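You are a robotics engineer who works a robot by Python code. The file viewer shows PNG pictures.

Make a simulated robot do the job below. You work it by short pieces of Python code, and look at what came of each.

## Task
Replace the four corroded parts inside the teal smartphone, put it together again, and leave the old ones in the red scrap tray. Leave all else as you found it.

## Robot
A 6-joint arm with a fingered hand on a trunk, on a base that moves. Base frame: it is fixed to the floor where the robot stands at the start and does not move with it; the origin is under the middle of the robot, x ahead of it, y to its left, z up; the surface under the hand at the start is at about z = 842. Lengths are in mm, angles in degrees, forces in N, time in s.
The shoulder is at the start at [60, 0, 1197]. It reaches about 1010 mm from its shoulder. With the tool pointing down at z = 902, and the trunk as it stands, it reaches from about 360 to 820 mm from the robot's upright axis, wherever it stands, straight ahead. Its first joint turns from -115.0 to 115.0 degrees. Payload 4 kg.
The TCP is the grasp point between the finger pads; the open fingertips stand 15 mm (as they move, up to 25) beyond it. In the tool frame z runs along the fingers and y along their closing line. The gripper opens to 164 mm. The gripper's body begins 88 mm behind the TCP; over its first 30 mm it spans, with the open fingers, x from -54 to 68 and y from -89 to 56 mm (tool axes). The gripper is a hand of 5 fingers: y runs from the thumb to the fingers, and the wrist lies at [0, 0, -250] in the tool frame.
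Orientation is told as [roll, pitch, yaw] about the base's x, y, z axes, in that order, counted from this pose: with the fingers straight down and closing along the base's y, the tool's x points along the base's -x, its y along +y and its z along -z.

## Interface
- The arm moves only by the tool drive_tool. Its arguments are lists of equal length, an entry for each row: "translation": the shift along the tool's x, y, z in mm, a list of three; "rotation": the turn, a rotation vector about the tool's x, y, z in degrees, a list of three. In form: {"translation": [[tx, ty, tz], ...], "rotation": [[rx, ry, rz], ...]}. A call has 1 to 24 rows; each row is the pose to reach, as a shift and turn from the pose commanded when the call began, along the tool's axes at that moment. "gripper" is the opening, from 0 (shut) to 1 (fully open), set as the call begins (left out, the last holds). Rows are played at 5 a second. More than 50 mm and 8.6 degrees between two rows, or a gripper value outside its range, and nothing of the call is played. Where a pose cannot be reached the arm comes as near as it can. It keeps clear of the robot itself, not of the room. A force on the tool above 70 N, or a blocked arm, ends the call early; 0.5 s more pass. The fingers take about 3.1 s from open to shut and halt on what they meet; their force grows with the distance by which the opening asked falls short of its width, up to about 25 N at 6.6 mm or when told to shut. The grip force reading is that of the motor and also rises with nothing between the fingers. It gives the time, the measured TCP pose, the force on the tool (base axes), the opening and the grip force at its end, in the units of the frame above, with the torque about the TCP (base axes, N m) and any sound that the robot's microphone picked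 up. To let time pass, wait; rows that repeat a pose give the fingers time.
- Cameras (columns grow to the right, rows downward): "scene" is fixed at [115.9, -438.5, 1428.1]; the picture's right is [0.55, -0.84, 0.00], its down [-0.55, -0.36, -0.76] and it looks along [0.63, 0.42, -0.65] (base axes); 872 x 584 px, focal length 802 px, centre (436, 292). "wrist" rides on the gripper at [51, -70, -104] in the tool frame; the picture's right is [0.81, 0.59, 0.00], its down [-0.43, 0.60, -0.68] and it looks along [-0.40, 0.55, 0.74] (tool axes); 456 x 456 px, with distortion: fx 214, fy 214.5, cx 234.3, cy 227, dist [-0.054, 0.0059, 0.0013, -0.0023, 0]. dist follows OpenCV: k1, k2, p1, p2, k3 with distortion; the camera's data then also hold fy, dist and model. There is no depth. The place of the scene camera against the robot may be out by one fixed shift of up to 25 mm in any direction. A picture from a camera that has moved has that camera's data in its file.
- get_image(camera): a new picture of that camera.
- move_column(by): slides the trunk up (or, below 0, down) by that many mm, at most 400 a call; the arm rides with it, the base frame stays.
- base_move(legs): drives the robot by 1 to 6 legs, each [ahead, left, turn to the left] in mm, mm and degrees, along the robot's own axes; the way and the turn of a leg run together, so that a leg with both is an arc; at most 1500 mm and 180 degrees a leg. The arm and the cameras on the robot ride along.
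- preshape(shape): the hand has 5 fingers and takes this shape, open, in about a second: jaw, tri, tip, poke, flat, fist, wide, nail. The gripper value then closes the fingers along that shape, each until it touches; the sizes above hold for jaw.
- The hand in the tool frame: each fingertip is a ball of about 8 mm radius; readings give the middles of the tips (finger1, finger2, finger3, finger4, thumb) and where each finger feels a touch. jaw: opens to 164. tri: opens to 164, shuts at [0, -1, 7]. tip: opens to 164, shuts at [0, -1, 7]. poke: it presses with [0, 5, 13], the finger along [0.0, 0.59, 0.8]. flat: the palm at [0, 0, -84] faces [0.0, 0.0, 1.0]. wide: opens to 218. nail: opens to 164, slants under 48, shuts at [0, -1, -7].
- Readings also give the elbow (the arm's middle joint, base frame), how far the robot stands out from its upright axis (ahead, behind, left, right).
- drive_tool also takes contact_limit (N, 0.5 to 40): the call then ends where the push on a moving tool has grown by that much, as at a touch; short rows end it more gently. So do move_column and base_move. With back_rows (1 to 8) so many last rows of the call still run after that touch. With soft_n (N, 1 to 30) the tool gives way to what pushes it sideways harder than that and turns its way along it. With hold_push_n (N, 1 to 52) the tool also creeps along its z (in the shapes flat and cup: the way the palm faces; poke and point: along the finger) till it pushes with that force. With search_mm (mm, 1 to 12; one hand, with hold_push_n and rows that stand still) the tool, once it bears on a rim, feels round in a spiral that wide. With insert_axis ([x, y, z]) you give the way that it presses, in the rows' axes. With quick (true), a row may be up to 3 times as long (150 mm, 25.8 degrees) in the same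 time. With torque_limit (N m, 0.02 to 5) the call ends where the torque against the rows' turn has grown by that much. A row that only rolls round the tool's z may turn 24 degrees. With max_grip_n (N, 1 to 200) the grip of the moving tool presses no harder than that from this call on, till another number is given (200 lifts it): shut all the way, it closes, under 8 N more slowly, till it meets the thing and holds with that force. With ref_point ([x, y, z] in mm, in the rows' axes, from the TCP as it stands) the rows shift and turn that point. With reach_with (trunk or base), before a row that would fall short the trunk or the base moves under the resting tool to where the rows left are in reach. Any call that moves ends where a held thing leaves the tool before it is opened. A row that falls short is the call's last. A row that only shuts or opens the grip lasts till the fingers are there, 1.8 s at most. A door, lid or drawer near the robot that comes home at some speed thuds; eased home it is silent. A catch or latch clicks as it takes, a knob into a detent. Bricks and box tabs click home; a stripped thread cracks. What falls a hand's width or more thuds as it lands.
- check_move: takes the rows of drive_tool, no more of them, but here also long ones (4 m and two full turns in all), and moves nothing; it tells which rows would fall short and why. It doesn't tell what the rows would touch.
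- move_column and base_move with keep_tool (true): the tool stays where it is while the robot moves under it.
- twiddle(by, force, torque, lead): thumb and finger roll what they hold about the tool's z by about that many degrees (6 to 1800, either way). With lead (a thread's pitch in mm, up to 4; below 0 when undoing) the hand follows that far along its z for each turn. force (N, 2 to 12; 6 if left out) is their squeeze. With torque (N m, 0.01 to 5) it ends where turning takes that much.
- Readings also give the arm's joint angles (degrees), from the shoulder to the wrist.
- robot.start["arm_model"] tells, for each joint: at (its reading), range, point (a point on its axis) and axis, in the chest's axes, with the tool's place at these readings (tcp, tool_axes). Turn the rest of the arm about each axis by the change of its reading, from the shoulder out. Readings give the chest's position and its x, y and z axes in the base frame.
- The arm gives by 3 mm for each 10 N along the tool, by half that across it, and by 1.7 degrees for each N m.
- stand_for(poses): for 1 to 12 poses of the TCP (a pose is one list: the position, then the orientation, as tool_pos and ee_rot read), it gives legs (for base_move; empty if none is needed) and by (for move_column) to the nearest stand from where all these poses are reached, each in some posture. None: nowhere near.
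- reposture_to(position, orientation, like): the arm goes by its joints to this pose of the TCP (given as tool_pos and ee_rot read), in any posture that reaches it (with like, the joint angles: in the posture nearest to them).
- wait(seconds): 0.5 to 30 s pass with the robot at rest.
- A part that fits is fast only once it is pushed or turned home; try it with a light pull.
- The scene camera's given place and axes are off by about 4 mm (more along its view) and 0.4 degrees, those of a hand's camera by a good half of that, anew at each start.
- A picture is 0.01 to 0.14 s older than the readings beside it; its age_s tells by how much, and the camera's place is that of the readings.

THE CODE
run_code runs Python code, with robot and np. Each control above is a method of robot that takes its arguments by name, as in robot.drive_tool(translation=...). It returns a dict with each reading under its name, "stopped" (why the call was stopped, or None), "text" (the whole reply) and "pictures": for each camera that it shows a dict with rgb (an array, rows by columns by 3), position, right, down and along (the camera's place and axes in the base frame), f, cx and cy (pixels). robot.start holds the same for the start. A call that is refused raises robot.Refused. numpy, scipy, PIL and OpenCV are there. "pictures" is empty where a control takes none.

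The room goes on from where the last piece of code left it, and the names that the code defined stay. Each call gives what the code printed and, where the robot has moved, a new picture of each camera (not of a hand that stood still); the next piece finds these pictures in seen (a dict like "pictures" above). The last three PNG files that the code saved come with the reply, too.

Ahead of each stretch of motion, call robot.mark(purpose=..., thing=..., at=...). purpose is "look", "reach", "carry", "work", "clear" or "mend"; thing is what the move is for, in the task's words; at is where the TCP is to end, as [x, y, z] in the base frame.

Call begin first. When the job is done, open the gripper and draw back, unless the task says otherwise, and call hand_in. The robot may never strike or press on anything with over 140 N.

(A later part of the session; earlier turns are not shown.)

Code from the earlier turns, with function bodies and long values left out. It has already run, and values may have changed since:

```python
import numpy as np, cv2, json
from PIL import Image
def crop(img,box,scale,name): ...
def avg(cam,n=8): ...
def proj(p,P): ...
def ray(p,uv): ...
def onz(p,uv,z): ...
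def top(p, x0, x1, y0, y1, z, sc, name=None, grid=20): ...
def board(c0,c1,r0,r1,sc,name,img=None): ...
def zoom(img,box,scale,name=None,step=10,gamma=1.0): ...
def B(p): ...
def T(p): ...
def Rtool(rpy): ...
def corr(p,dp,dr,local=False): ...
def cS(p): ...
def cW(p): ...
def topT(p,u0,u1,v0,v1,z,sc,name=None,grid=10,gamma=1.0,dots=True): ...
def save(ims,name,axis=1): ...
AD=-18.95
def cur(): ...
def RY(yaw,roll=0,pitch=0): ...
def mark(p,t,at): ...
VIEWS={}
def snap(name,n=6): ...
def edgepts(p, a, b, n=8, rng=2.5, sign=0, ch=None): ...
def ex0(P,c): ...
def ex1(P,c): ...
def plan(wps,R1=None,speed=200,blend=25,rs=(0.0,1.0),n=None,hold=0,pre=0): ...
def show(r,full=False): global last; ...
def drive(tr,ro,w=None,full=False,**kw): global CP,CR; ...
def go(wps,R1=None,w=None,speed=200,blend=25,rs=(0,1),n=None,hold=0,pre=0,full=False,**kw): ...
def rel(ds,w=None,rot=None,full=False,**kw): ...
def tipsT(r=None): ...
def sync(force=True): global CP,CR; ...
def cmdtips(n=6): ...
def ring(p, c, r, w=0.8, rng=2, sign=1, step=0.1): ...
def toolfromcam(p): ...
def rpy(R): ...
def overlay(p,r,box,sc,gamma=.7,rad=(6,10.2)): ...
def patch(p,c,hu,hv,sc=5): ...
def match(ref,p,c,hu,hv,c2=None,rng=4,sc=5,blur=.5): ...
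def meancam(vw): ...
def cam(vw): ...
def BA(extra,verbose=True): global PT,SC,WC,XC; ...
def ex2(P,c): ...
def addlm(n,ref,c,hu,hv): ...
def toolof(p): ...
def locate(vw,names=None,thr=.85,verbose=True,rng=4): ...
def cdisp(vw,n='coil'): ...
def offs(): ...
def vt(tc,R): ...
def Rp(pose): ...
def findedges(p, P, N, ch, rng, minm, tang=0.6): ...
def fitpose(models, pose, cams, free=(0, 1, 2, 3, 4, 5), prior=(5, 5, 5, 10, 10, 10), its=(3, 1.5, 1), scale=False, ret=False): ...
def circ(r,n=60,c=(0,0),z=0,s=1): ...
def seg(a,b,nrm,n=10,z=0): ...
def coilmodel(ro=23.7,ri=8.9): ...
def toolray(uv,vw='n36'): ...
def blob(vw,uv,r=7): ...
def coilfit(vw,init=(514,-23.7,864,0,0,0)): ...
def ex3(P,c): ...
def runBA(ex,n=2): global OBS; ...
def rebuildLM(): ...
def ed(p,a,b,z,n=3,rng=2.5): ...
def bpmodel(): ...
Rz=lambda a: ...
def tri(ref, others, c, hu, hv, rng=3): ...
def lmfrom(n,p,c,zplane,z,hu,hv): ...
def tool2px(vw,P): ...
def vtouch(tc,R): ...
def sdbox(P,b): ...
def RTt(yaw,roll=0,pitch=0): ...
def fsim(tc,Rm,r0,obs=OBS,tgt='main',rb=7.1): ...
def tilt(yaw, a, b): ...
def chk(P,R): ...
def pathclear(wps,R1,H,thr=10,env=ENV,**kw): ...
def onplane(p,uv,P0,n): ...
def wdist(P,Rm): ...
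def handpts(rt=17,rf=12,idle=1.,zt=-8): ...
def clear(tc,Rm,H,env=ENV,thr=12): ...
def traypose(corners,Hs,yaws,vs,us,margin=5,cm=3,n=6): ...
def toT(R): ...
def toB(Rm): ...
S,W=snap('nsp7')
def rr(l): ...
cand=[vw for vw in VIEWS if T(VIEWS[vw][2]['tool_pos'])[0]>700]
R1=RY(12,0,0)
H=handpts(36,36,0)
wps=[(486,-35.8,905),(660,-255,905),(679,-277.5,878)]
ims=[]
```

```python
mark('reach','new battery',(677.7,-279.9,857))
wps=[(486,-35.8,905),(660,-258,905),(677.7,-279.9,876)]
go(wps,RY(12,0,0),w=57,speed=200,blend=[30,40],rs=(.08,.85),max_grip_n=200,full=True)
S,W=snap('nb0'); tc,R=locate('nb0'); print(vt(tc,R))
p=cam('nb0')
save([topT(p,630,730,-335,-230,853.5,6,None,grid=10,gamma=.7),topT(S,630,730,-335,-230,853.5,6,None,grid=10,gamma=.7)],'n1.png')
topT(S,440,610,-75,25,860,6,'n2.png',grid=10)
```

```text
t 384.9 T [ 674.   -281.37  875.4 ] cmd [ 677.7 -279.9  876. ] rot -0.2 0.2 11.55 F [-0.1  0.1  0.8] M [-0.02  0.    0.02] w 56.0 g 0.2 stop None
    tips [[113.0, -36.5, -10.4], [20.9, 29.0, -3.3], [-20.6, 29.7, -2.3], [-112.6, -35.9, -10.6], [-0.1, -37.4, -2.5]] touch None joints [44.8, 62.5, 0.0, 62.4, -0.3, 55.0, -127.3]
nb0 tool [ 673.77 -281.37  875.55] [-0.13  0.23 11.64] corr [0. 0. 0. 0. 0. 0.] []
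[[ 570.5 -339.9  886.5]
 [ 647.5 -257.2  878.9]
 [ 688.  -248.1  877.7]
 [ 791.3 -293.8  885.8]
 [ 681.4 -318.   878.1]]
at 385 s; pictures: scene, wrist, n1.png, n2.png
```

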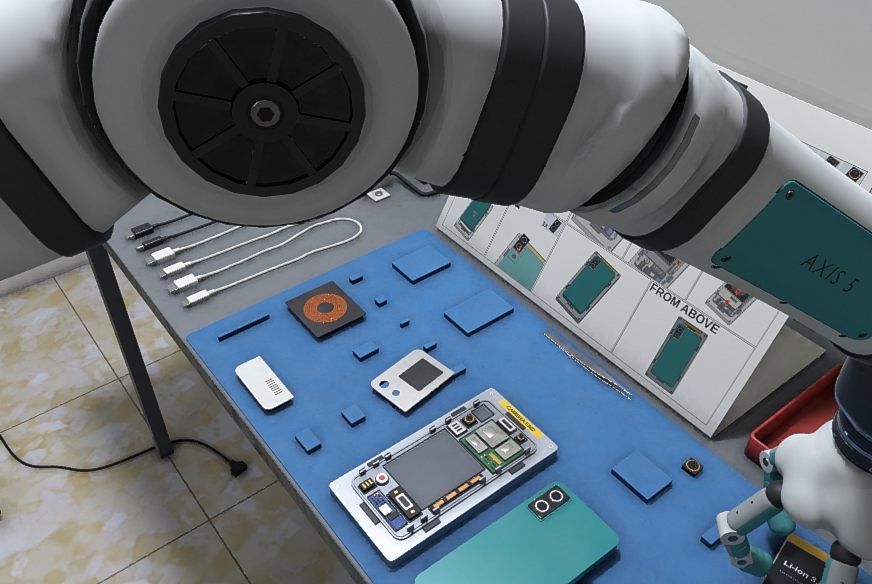

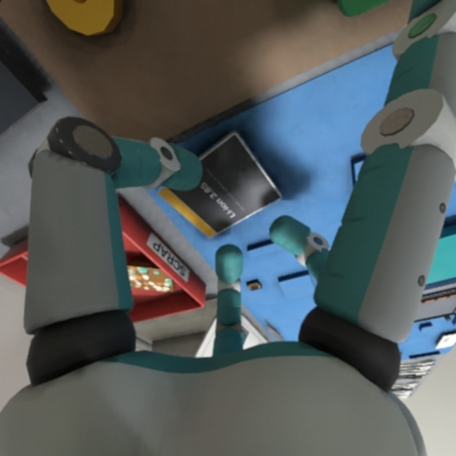

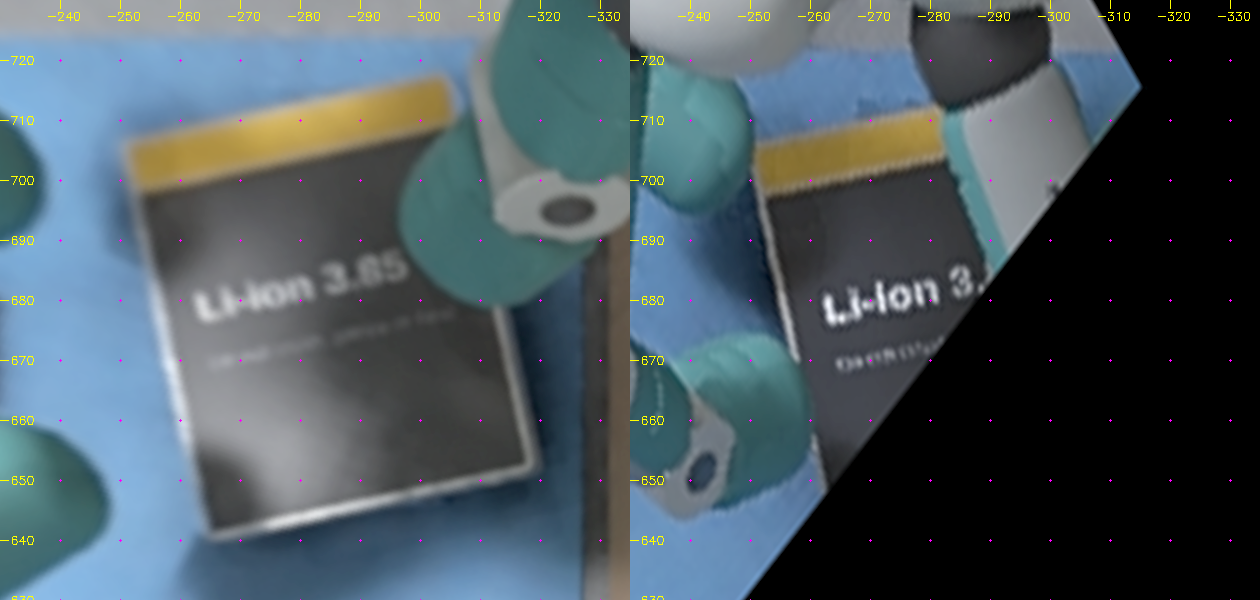

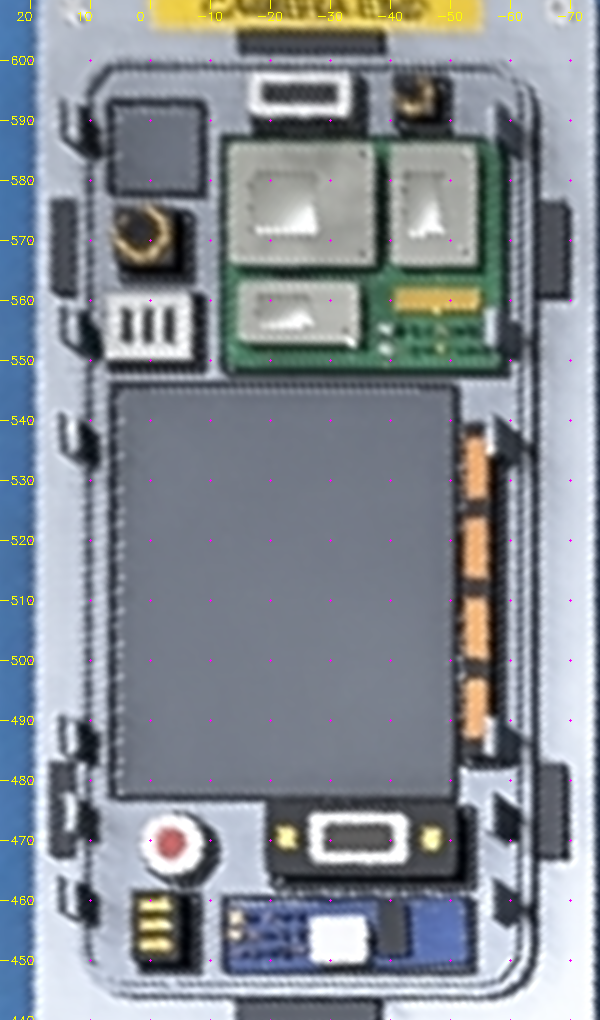

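```python
topT(p,540,840,-400,-220,843,4,'n1.png',grid=10,gamma=.7)
Image.fromarray(cv2.resize(W['rgb'],None,fx=2.2,fy=2.2,interpolation=cv2.INTER_CUBIC)).save('n2.png')
print(T(p['position']))
```

```text
[ 635.90893178 -356.28370559  978.75023208]
at 385 s; pictures: n1.png, n2.png
```

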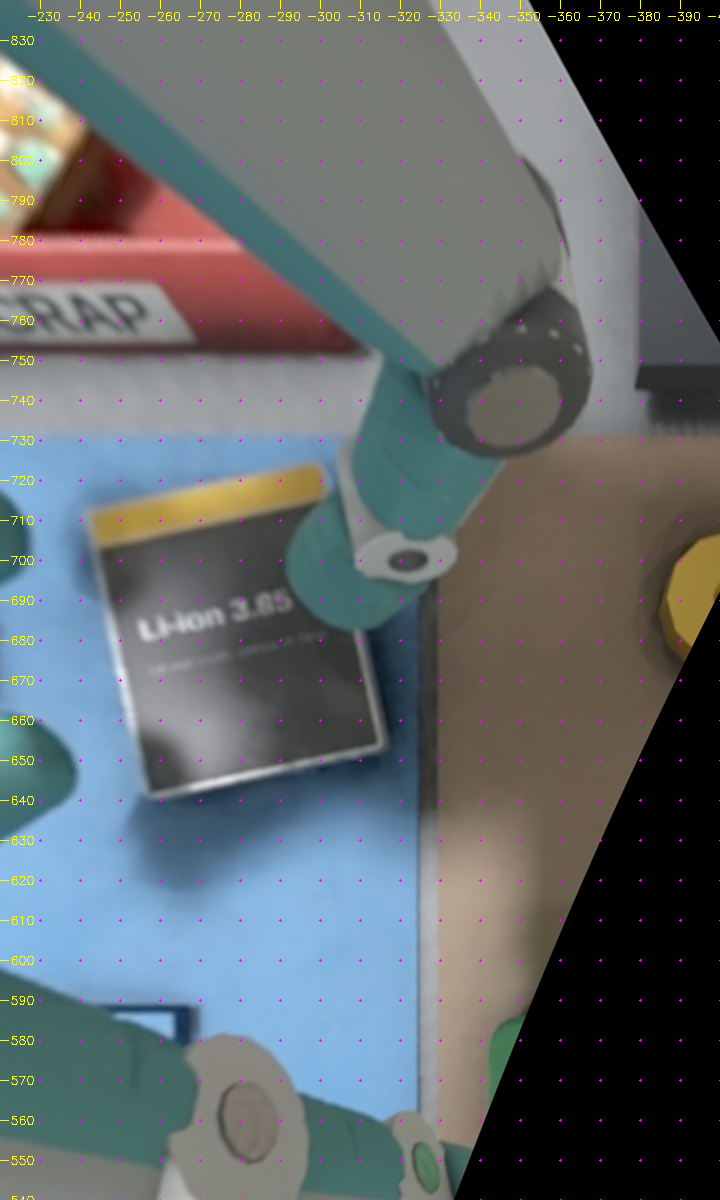

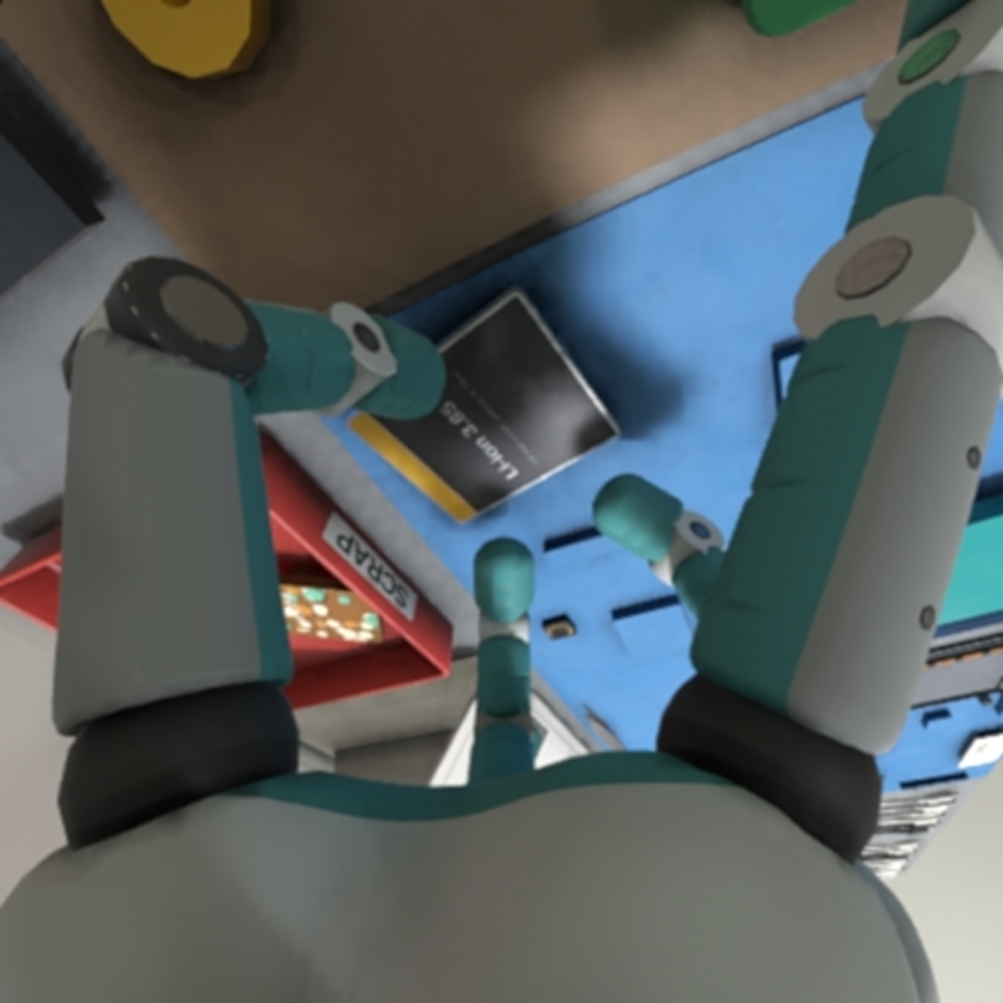

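```python
d=np.array([2.2,.4,-12.0])
r=rel([d*k for k in(.3,.65,.9,1)],contact_limit=2,full=True)
S,W=snap('nb1'); tc,R=locate('nb1'); print(vt(tc,R))
p=cam('nb1')
save([topT(p,630,730,-335,-230,853.5,6,None,grid=10,gamma=.7),topT(S,630,730,-335,-230,853.5,6,None,grid=10,gamma=.7)],'n1.png')
```

```text
t 386.2 T [ 677.63 -280.23  864.4 ] cmd [ 679.9 -279.5  864. ] rot -0.2 0.2 11.55 F [ 0.4 -0.6  0.2] M [-0.02 -0.02 -0.01] w 56.0 g 0.1 stop None
    tips [[113.0, -36.5, -10.4], [20.9, 29.0, -3.3], [-20.6, 29.7, -2.3], [-112.6, -35.9, -10.6], [-0.1, -37.4, -2.5]] touch None joints [44.7, 64.1, 0.0, 61.1, -0.3, 54.6, -127.1]
nb1 tool [ 677.83 -280.88  864.33] [-0.28  0.17 11.62] corr [0. 0. 0. 0. 0. 0.] []
[[ 574.5 -339.3  875.2]
 [ 651.5 -256.7  867.5]
 [ 692.  -247.6  866.4]
 [ 795.4 -293.3  874.8]
 [ 685.5 -317.5  867. ]]
at 386 s; pictures: scene, wrist, n1.png
```

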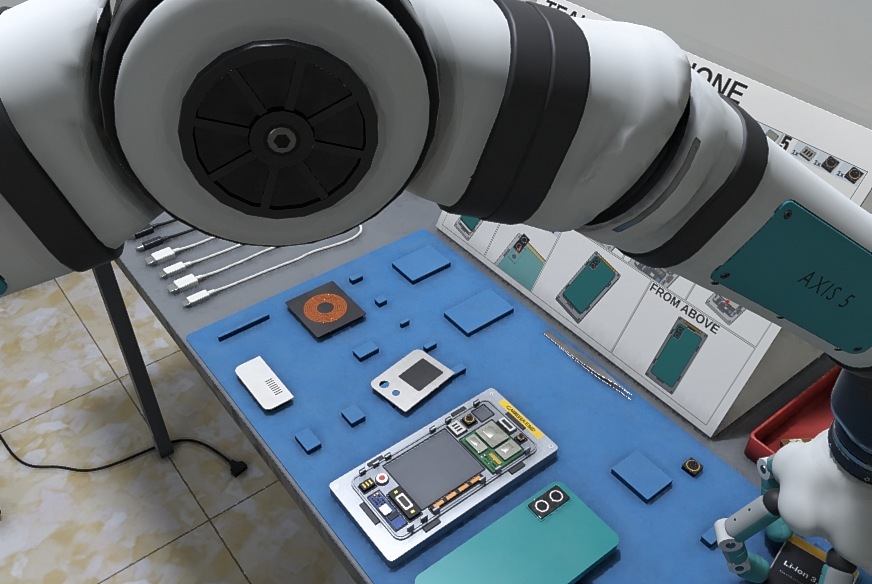

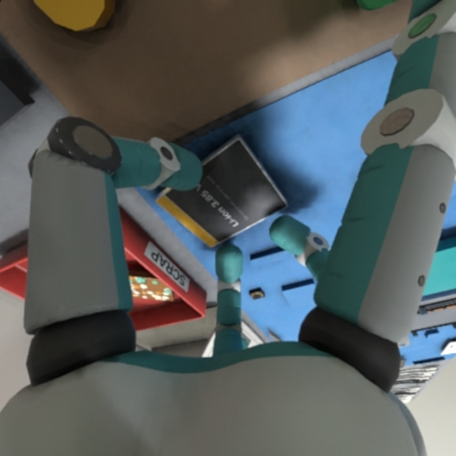

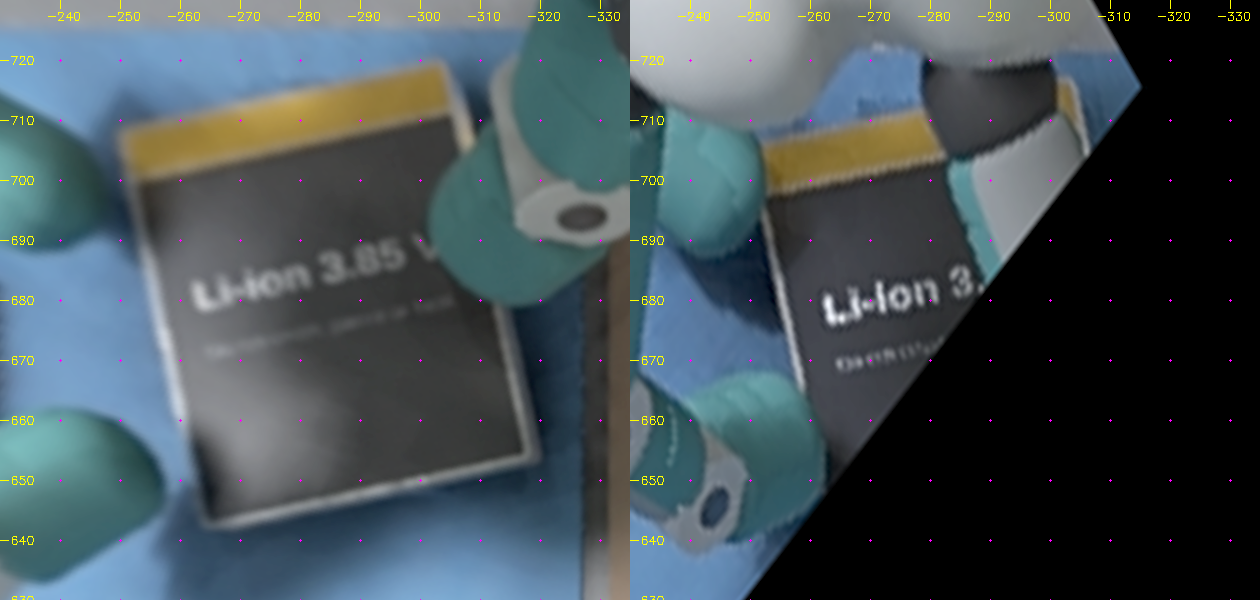

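```python
r=rel([(.4,.5,-1.8),(.5,.7,-3.6),(.5,.7,-5),(.5,.7,-6.1),(.5,.7,-7),(.5,.7,-7)],contact_limit=1.5,full=True)
S,W=snap('nb2'); tc,R=locate('nb2'); print(vt(tc,R),vtouch(tc,R),offs())
p=cam('nb2')
save([topT(p,630,730,-335,-230,853.5,6,None,grid=10,gamma=.7),topT(S,630,730,-335,-230,853.5,6,None,grid=10,gamma=.7)],'n1.png')
```

```text
t 387.8 T [ 678.22 -278.87  858.  ] cmd [ 678.25 -278.81  857.67] rot -0.3 0.2 11.55 F [-0.2 -0.4  1.1] M [-0.02 -0.04 -0.04] w 56.0 g 0.0 stop stopped in row 5: the force on the tool changed by as much as was asked; the commanded pose now lies on the row's line, as far along as the tool got
    {'stopped in row 5': "the force on the tool changed by as much as was asked; the commanded pose now lies on the row's line, as far along as the tool got"}
    touch [None, None, None, None, [685.0, -312.6, 853.1]]
    tips [[113.0, -36.5, -10.4], [20.9, 29.0, -3.3], [-20.6, 29.7, -2.3], [-112.6, -35.9, -10.6], [-0.2, -35.2, -1.8]] touch [None, None, None, None, [0.1, -34.4, 5.1]] joints [44.5, 64.8, 0.0, 60.7, -0.4, 54.3, -126.9]
nb2 tool [ 677.87 -279.52  858.09] [-0.34  0.24 11.61] corr [0. 0. 0. 0. 0. 0.] []
[[ 574.6 -337.9  869.2]
 [ 651.6 -255.3  861.3]
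 [ 692.1 -246.3  860.1]
 [ 795.4 -292.   868.4]
 [ 685.2 -313.9  860.1]] [None, None, None, None, [684.7, -313.3, 853.2]] [None, None, None, None, [0.3, 0.8, 6.9]]
at 388 s; pictures: scene, wrist, n1.png
```

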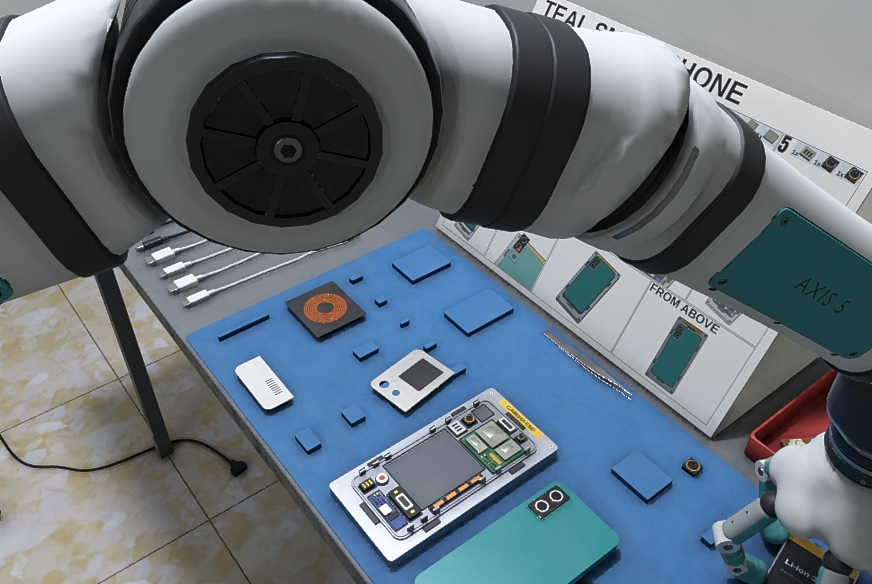

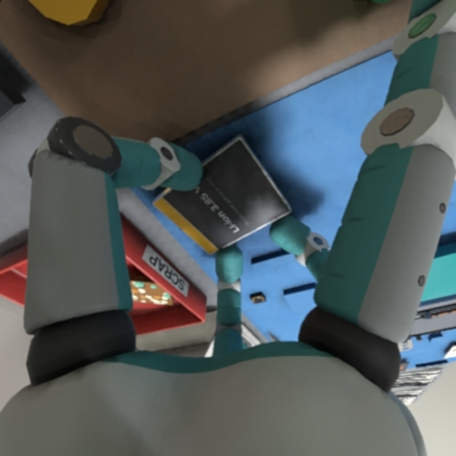

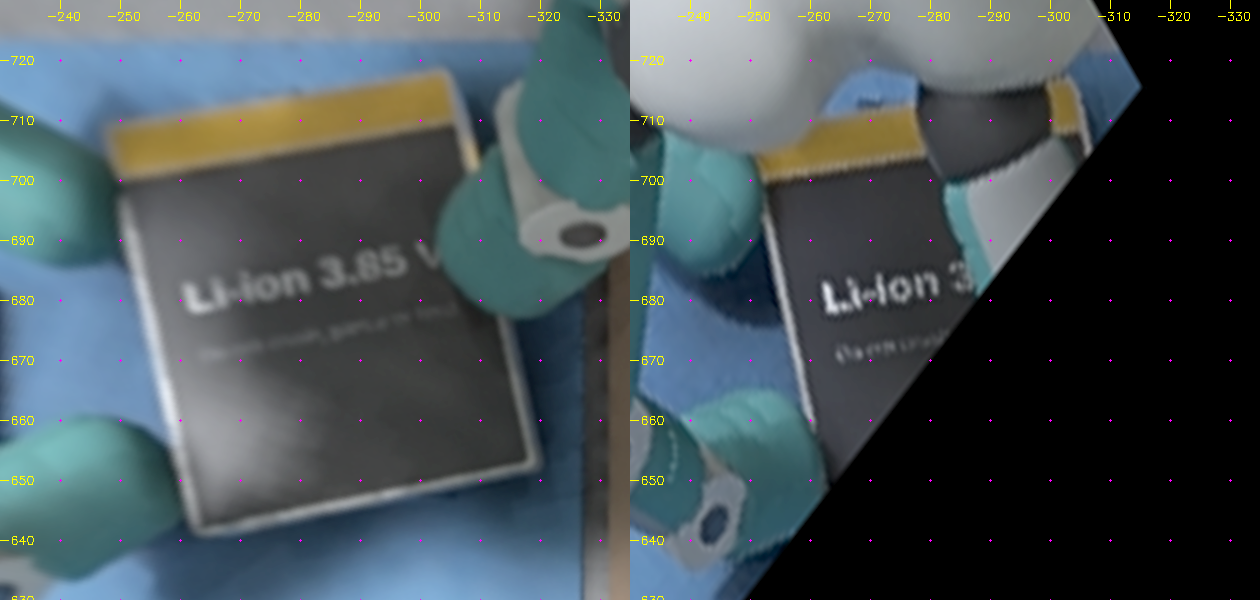

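```python
r=rel([(0,0,-.4),(0,0,-1.2),(0,0,-1.8),(0,0,-1.8),(0,0,-1.8)],w=0,max_grip_n=5,full=True)
S,W=snap('nb3'); tc,R=locate('nb3'); print(vt(tc,R),vtouch(tc,R),offs())
p=cam('nb3')
save([topT(p,630,730,-335,-230,853.5,6,None,grid=10,gamma=.7),topT(S,630,730,-335,-230,853.5,6,None,grid=10,gamma=.7)],'n1.png')
```

```text
t 389.3 T [ 678.16 -278.99  857.7 ] cmd [ 678.25 -278.81  855.87] rot -0.3 0.1 11.55 F [0.2 1.3 2.5] M [-0.06  0.04 -0.01] w 54.1 g 4.5 stop None
    {'mean force': [0.46, 0.85, 2.69]}
    touch [None, [652.9, -260.5, 853.5], [695.0, -252.2, 853.5], None, [684.1, -311.6, 852.7]]
    tips [[100.4, -32.6, -1.7], [20.0, 29.4, -4.0], [-19.5, 29.2, -4.1], [-96.9, -31.3, 1.0], [-0.3, -35.1, -3.1]] touch [None, [21.0, 23.2, 4.1], [-21.9, 22.9, 4.0], None, [0.7, -33.1, 5.2]] joints [44.6, 64.9, 0.0, 60.7, -0.4, 54.3, -127.0]
nb3 tool [ 677.71 -279.7   857.77] [-0.37  0.23 11.64] corr [0. 0. 0. 0. 0. 0.] []
[[ 586.  -331.9  860.1]
 [ 652.2 -254.9  861.7]
 [ 690.9 -247.1  861.6]
 [ 778.9 -290.8  856.6]
 [ 685.1 -314.   861.1]] [None, [652.5, -261.2, 853.6], [694.5, -252.9, 853.5], None, [683.7, -312.3, 852.8]] [None, [1.0, -6.2, 8.1], [-2.4, -6.3, 8.1], None, [1.0, 2.0, 8.3]]
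at 389 s; pictures: scene, wrist, n1.png
```

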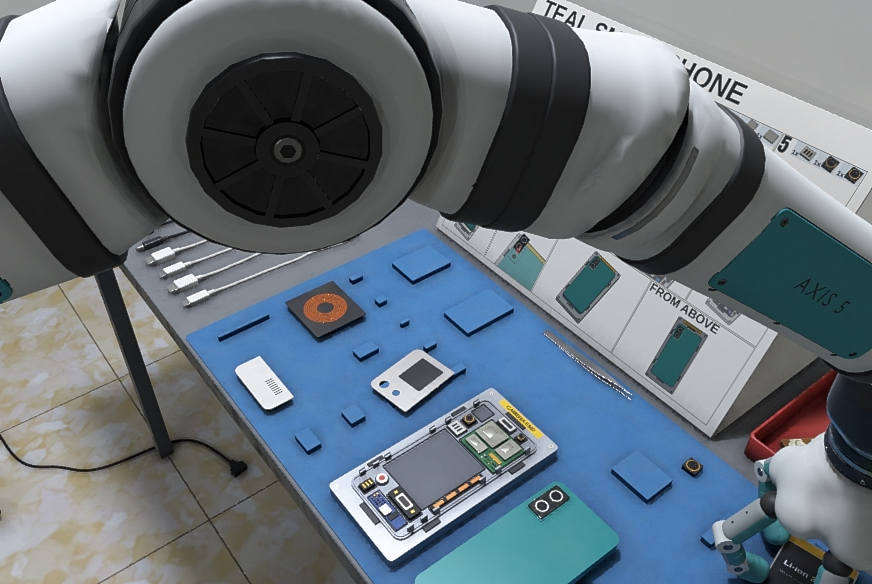

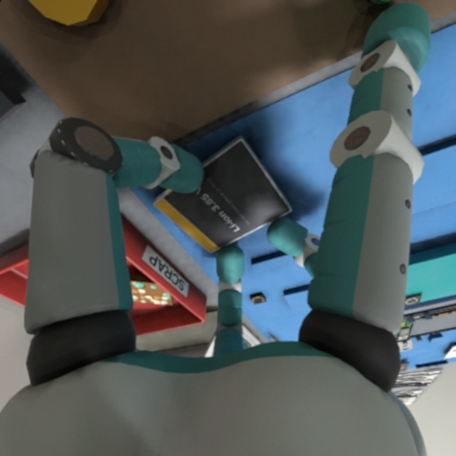

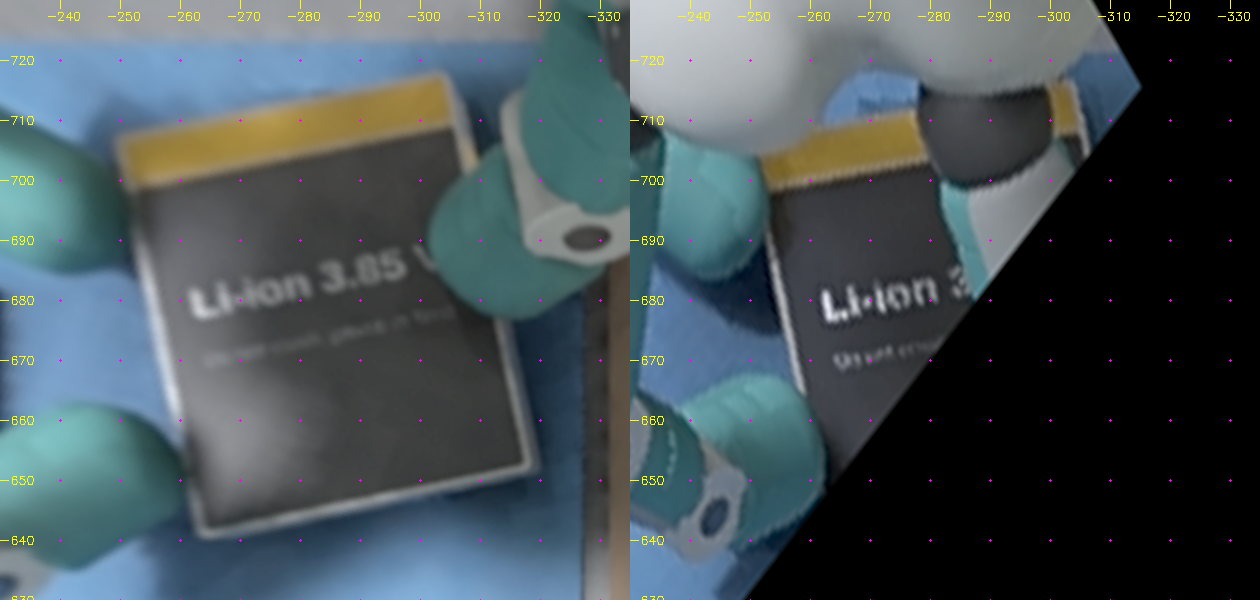

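```python
mark('carry','new battery',(512,-16.2,870))
r=rel([(0,0,1),(0,0,2.5),(0,0,4.5),(0,0,7),(0,0,9)],full=True)
S,W=snap('nb4'); tc,R=locate('nb4'); print(vt(tc,R),vtouch(tc,R),offs())
p=cam('nb4'); z=tc[2]-3.7
save([topT(p,630,730,-335,-230,z,6,None,grid=10,gamma=.7),topT(S,630,730,-335,-230,z,6,None,grid=10,gamma=.7)],'n1.png')
save([zoom(VIEWS[k][1]['rgb'],(140,120,320,280),4,step=0) for k in('nb3','nb4')],'n2.png')
```

```text
t 390.6 T [ 678.15 -281.43  866.  ] cmd [ 678.25 -278.81  864.87] rot -0.2 0.1 11.55 F [ 0.5  0.4 -1.2] M [ 0.    0.02 -0.02] w 54.0 g 4.2 stop None
    touch [None, [653.6, -265.3, 861.6], [695.0, -255.5, 861.6], None, [683.2, -315.1, 860.5]]
    tips [[99.7, -33.6, 0.8], [19.7, 27.3, -4.8], [-20.1, 28.3, -4.1], [-94.7, -31.4, 1.5], [0.3, -35.8, -3.6]] touch [None, [20.8, 20.7, 4.4], [-21.7, 22.0, 4.3], None, [1.8, -34.0, 5.6]] joints [44.7, 64.0, 0.0, 61.0, -0.3, 54.8, -127.1]
nb4 tool [ 677.81 -281.28  866.03] [-0.16  0.22 11.57] corr [0. 0. 0. 0. 0. 0.] []
[[ 586.9 -334.2  865.7]
 [ 653.1 -258.5  870.8]
 [ 691.8 -249.5  870. ]
 [ 776.9 -293.1  864.3]
 [ 684.7 -316.4  869.7]] [None, [653.3, -265.2, 861.6], [694.6, -255.4, 861.6], None, [682.9, -315.0, 860.5]] [None, [1.1, -6.6, 9.2], [-1.6, -6.3, 8.4], None, [1.5, 1.8, 9.2]]
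at 391 s; pictures: scene, wrist, n1.png, n2.png
```

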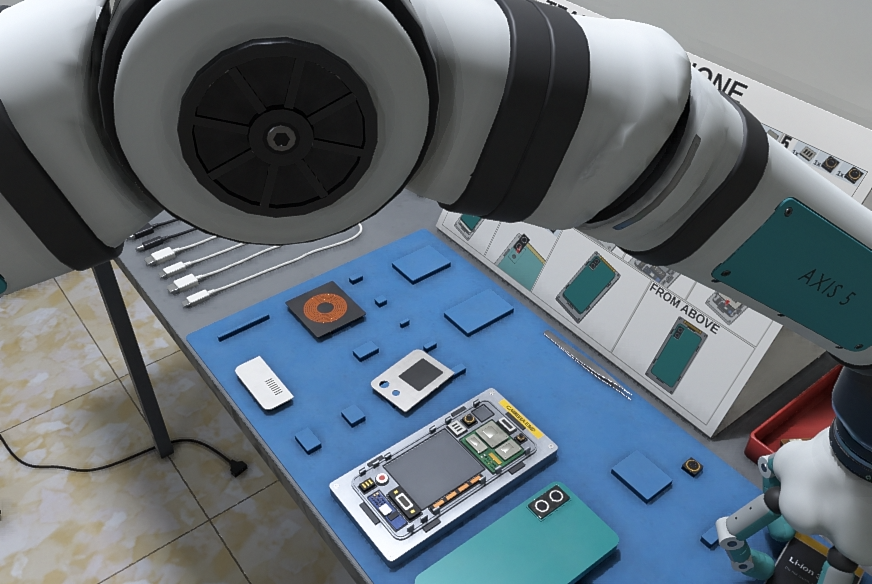

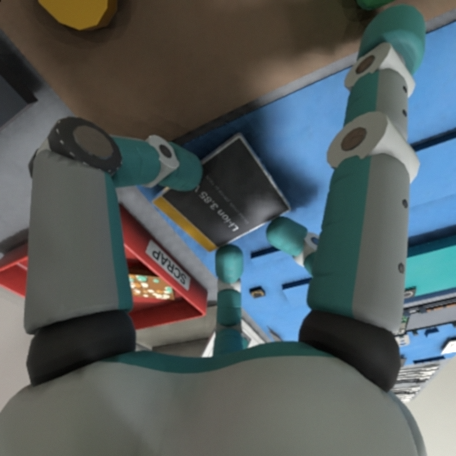

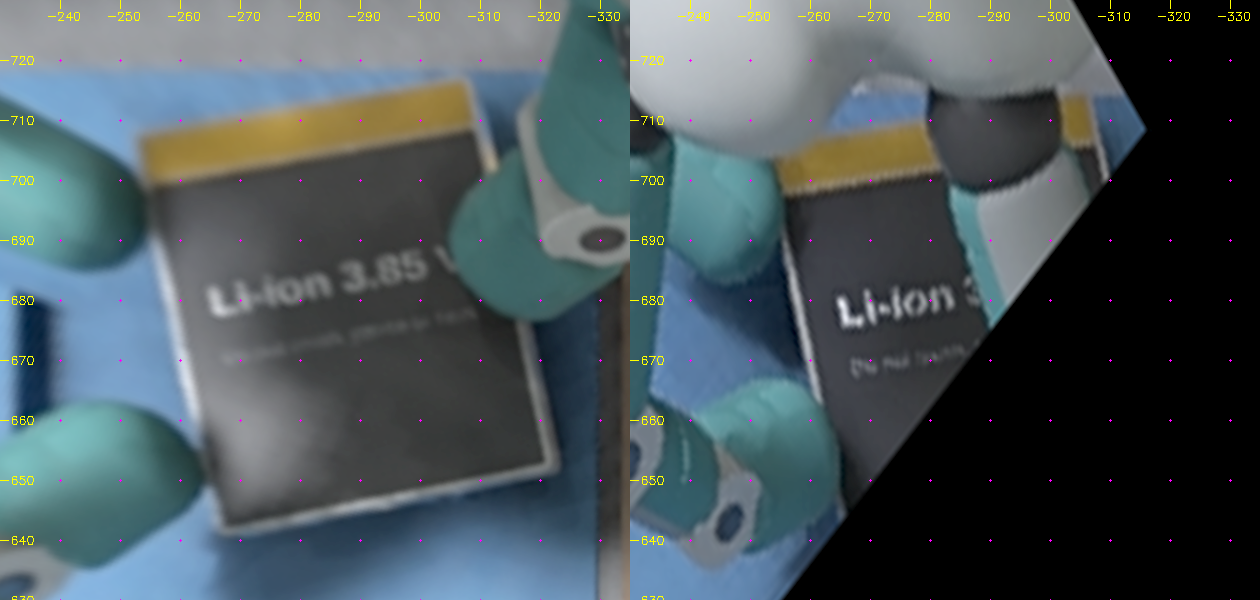

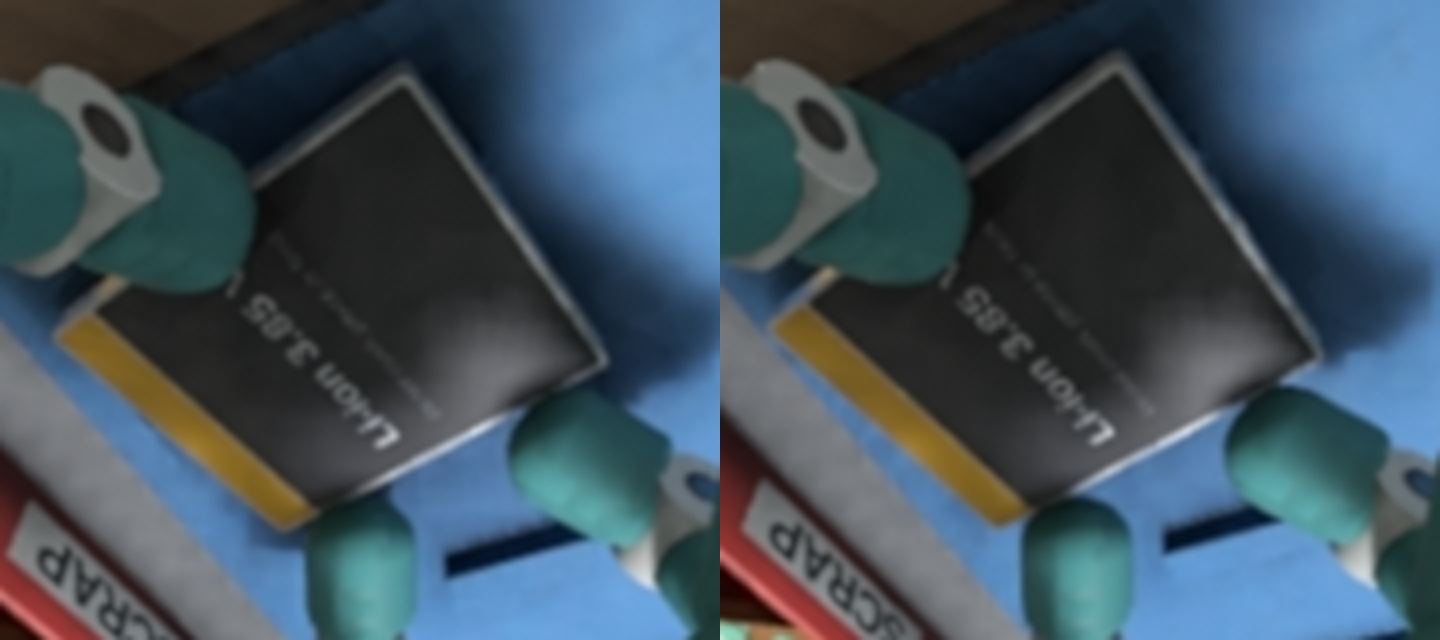

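```python
wps=[(678.2,-278.8,894),(522,-30,893),(512.3,-14.5,877)]
R1=RY(0.3,0,0)
print(pathclear(wps,R1,handpts(35,35,.8),speed=150,blend=[20,25],rs=(.12,.8)))
go(wps,R1,speed=150,blend=[20,25],rs=(.12,.8),full=True)
S,W=snap('nb5'); tc,R=locate('nb5'); print(vt(tc,R),vtouch(tc,R),offs())
p=cam('nb5'); z=tc[2]-3.7
save([topT(p,465,560,-65,25,z,7,None,grid=10,gamma=.7),topT(S,465,560,-65,25,z,7,None,grid=10,gamma=.7)],'n1.png')
save([zoom(VIEWS[k][1]['rgb'],(140,120,320,280),4,step=0) for k in('nb4','nb5')],'n2.png')
```

```text
(17, {'wN': (9.3, [678.0, -279.0, 868.0]), 'wR': (7.9, [678.0, -279.0, 868.0]), 'spbat': (7.5, [678.0, -279.0, 868.0]), 'phone': (0.4, [512.0, -14.0, 877.0]), 'jig': (7.4, [512.0, -14.0, 877.0])})
t 395.0 T [512.54 -14.65 878.1 ] cmd [512.3 -14.5 877. ] rot -0.1 0.3 -0.05 F [ 1.   0.2 -0.5] M [-0.    0.04 -0.02] w 54.3 g 4.7 stop None
    touch [None, [490.8, 7.4, 874.0], [534.4, 8.2, 872.8], None, [508.9, -48.7, 872.1]]
    tips [[99.7, -33.6, 0.8], [20.4, 27.8, -3.7], [-20.1, 27.4, -3.4], [-92.8, -30.8, 3.0], [0.3, -35.8, -3.6]] touch [None, [21.7, 22.0, 4.2], [-21.9, 22.9, 5.1], None, [3.6, -34.0, 6.1]] joints [23.3, 34.6, 0.0, 117.4, -0.2, 28.2, -94.1]
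nb5 tool [512.27 -14.72 878.18] [-0.04  0.12 -0.  ] corr [-0.14  0.2   0.2  -0.18 -0.03 -0.01] [('clampN', 0.88, [-0.1, -0.3]), ('padD', 0.92, [0.1, 0.1]), ('padG', 0.91, [-0.6, -0.1]), ('padH', 0.91, [-0.4, 0.3]), ('labL', 0.88, [0.4, 0.5]), ('flex2', 0.89, [0.2, -0.0])]
[[412.6 -48.3 877.6]
 [491.9  13.1 881.9]
 [532.4  12.7 881.5]
 [605.1 -45.5 875. ]
 [512.  -50.5 881.8]] [None, [490.6, 7.3, 874.0], [534.2, 8.2, 873.0], None, [508.7, -48.7, 872.1]] [None, [1.3, -5.8, 7.9], [-1.8, -4.5, 8.5], None, [3.3, 1.8, 9.7]]
at 395 s; pictures: scene, wrist, n1.png, n2.png
```

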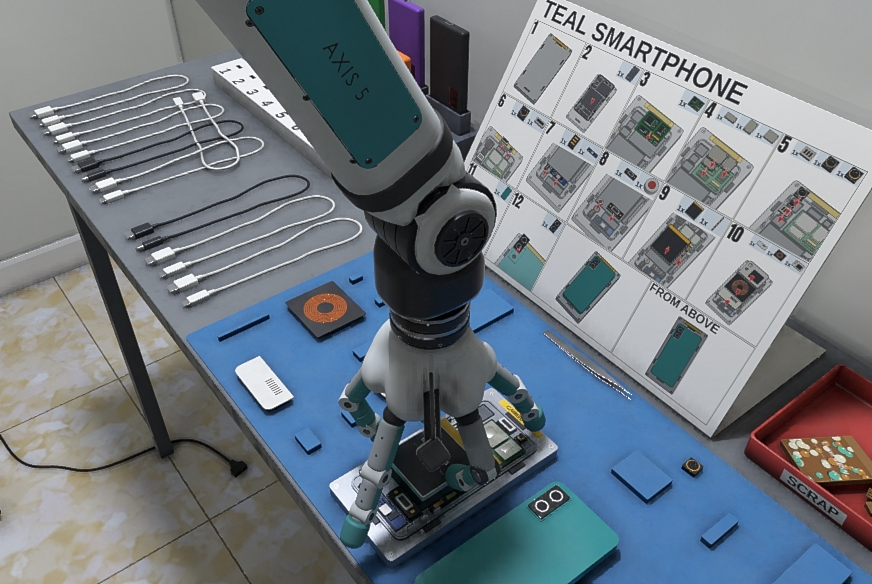

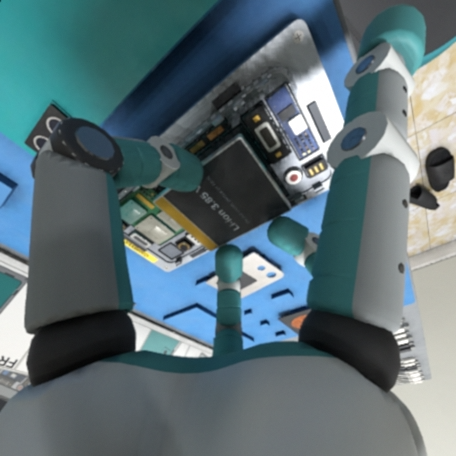

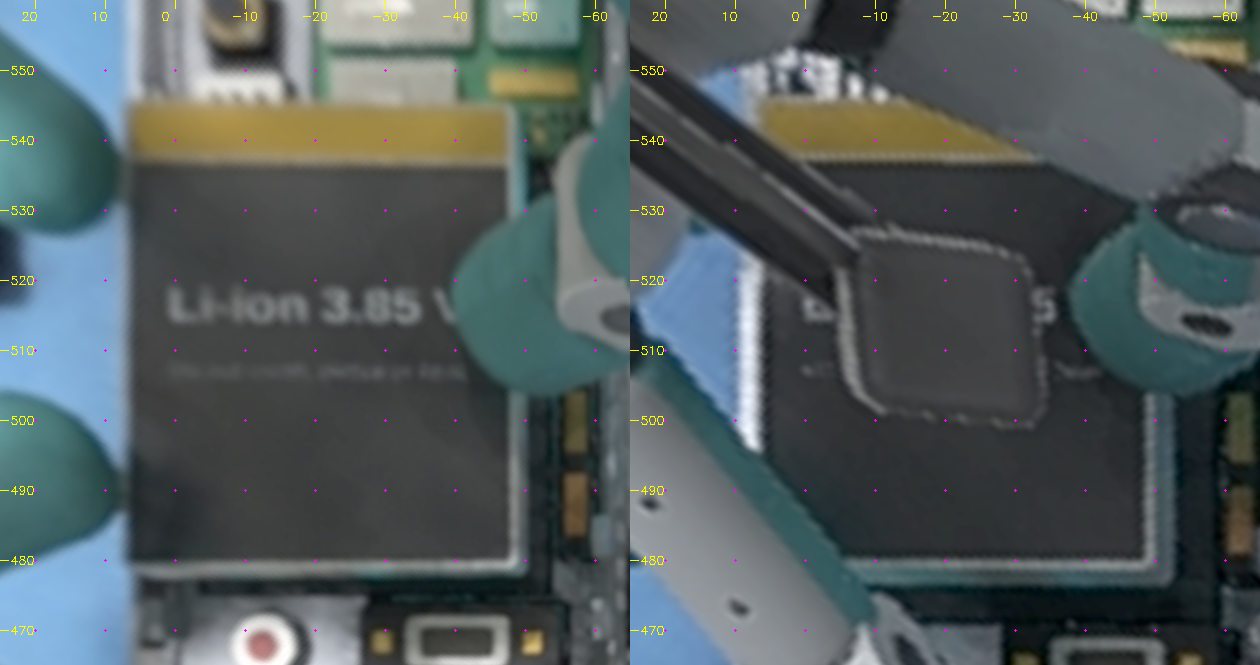

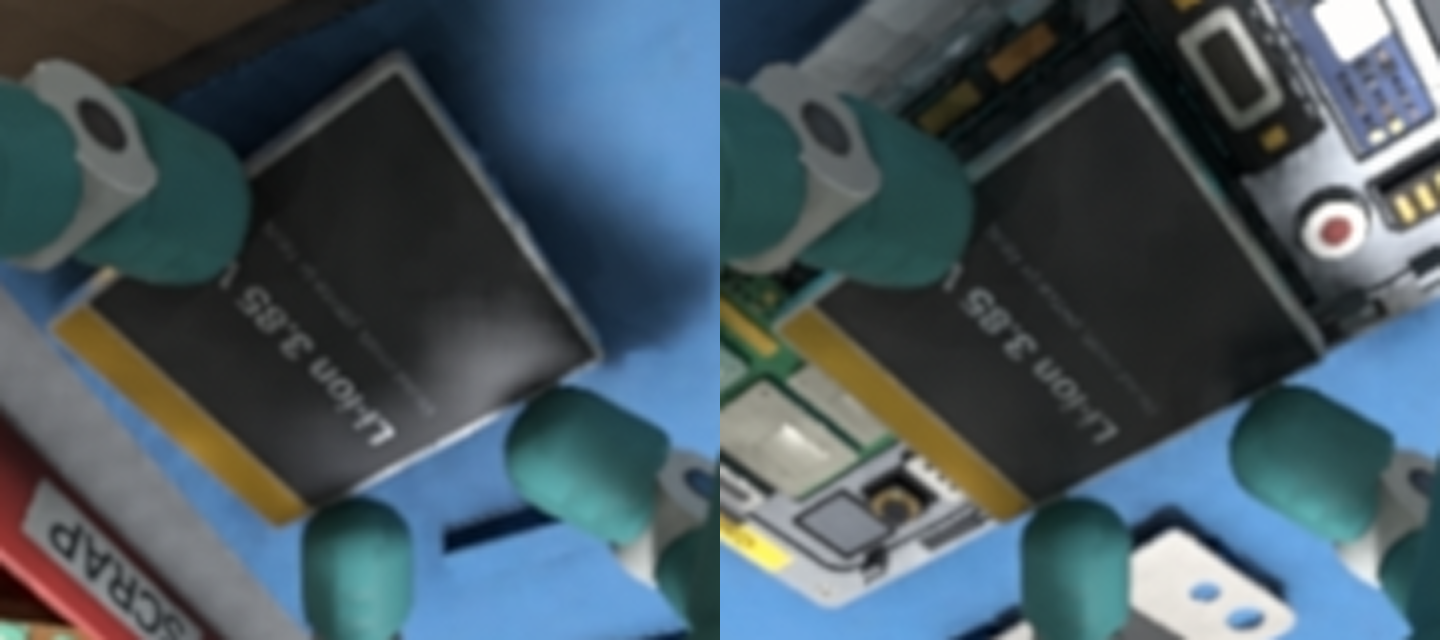

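```python
d=np.array([0,0,-7.5])
ks=(.35,.7,.92,1)
r=rel([d*k for k in ks],rot=[(1.3*k,0,0) for k in ks],contact_limit=2,full=True)
S,W=snap('nb6'); tc,R=locate('nb6'); print(vt(tc,R),vtouch(tc,R),offs())
p=cam('nb6'); z=tc[2]-3.9
save([topT(p,465,560,-65,25,z,7,None,grid=10,gamma=.7),topT(S,465,560,-65,25,z,7,None,grid=10,gamma=.7)],'n1.png')
```

```text
t 396.1 T [513.05 -15.22 870.9 ] cmd [512.3 -14.5 869.5] rot 0.9 0.2 -0.15 F [-0.8  0.1 -0.1] M [-0.04 -0.01  0.02] w 55.0 g 4.8 stop None
    touch [None, [491.2, 8.0, 867.7], [535.3, 6.7, 866.5], None, [510.9, -48.3, 865.6]]
    tips [[99.7, -33.6, 0.8], [20.7, 28.0, -4.0], [-20.1, 28.5, -2.6], [-92.8, -30.8, 3.0], [0.2, -35.3, -3.2]] touch [None, [21.9, 23.1, 3.6], [-22.2, 21.9, 4.7], None, [2.0, -33.2, 4.8]] joints [23.9, 35.6, 0.0, 117.1, 2.1, 27.5, -96.6]
nb6 tool [513.26 -14.63 869.35] [ 1.23  0.01 -0.06] corr [ 0.12  0.4  -2.19 -0.31 -0.03  0.01] [('padD', 0.89, [0.3, 0.5]), ('padG', 0.91, [-0.3, -0.1]), ('padH', 0.88, [-0.2, 0.4]), ('sBL', 0.9, [-0.2, -0.1]), ('sh2', 0.97, [0.5, -0.2])]
[[413.5 -48.1 867.8]
 [492.6  13.3 874. ]
 [533.4  13.8 872.6]
 [606.  -45.5 865.7]
 [513.  -50.  871.8]] [None, [491.4, 8.6, 866.2], [535.5, 7.3, 865.1], None, [511.2, -47.7, 863.8]] [None, [1.2, -4.9, 7.6], [-2.1, -6.6, 7.3], None, [1.8, 2.1, 8.0]]
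at 396 s; pictures: scene, wrist, n1.png
```

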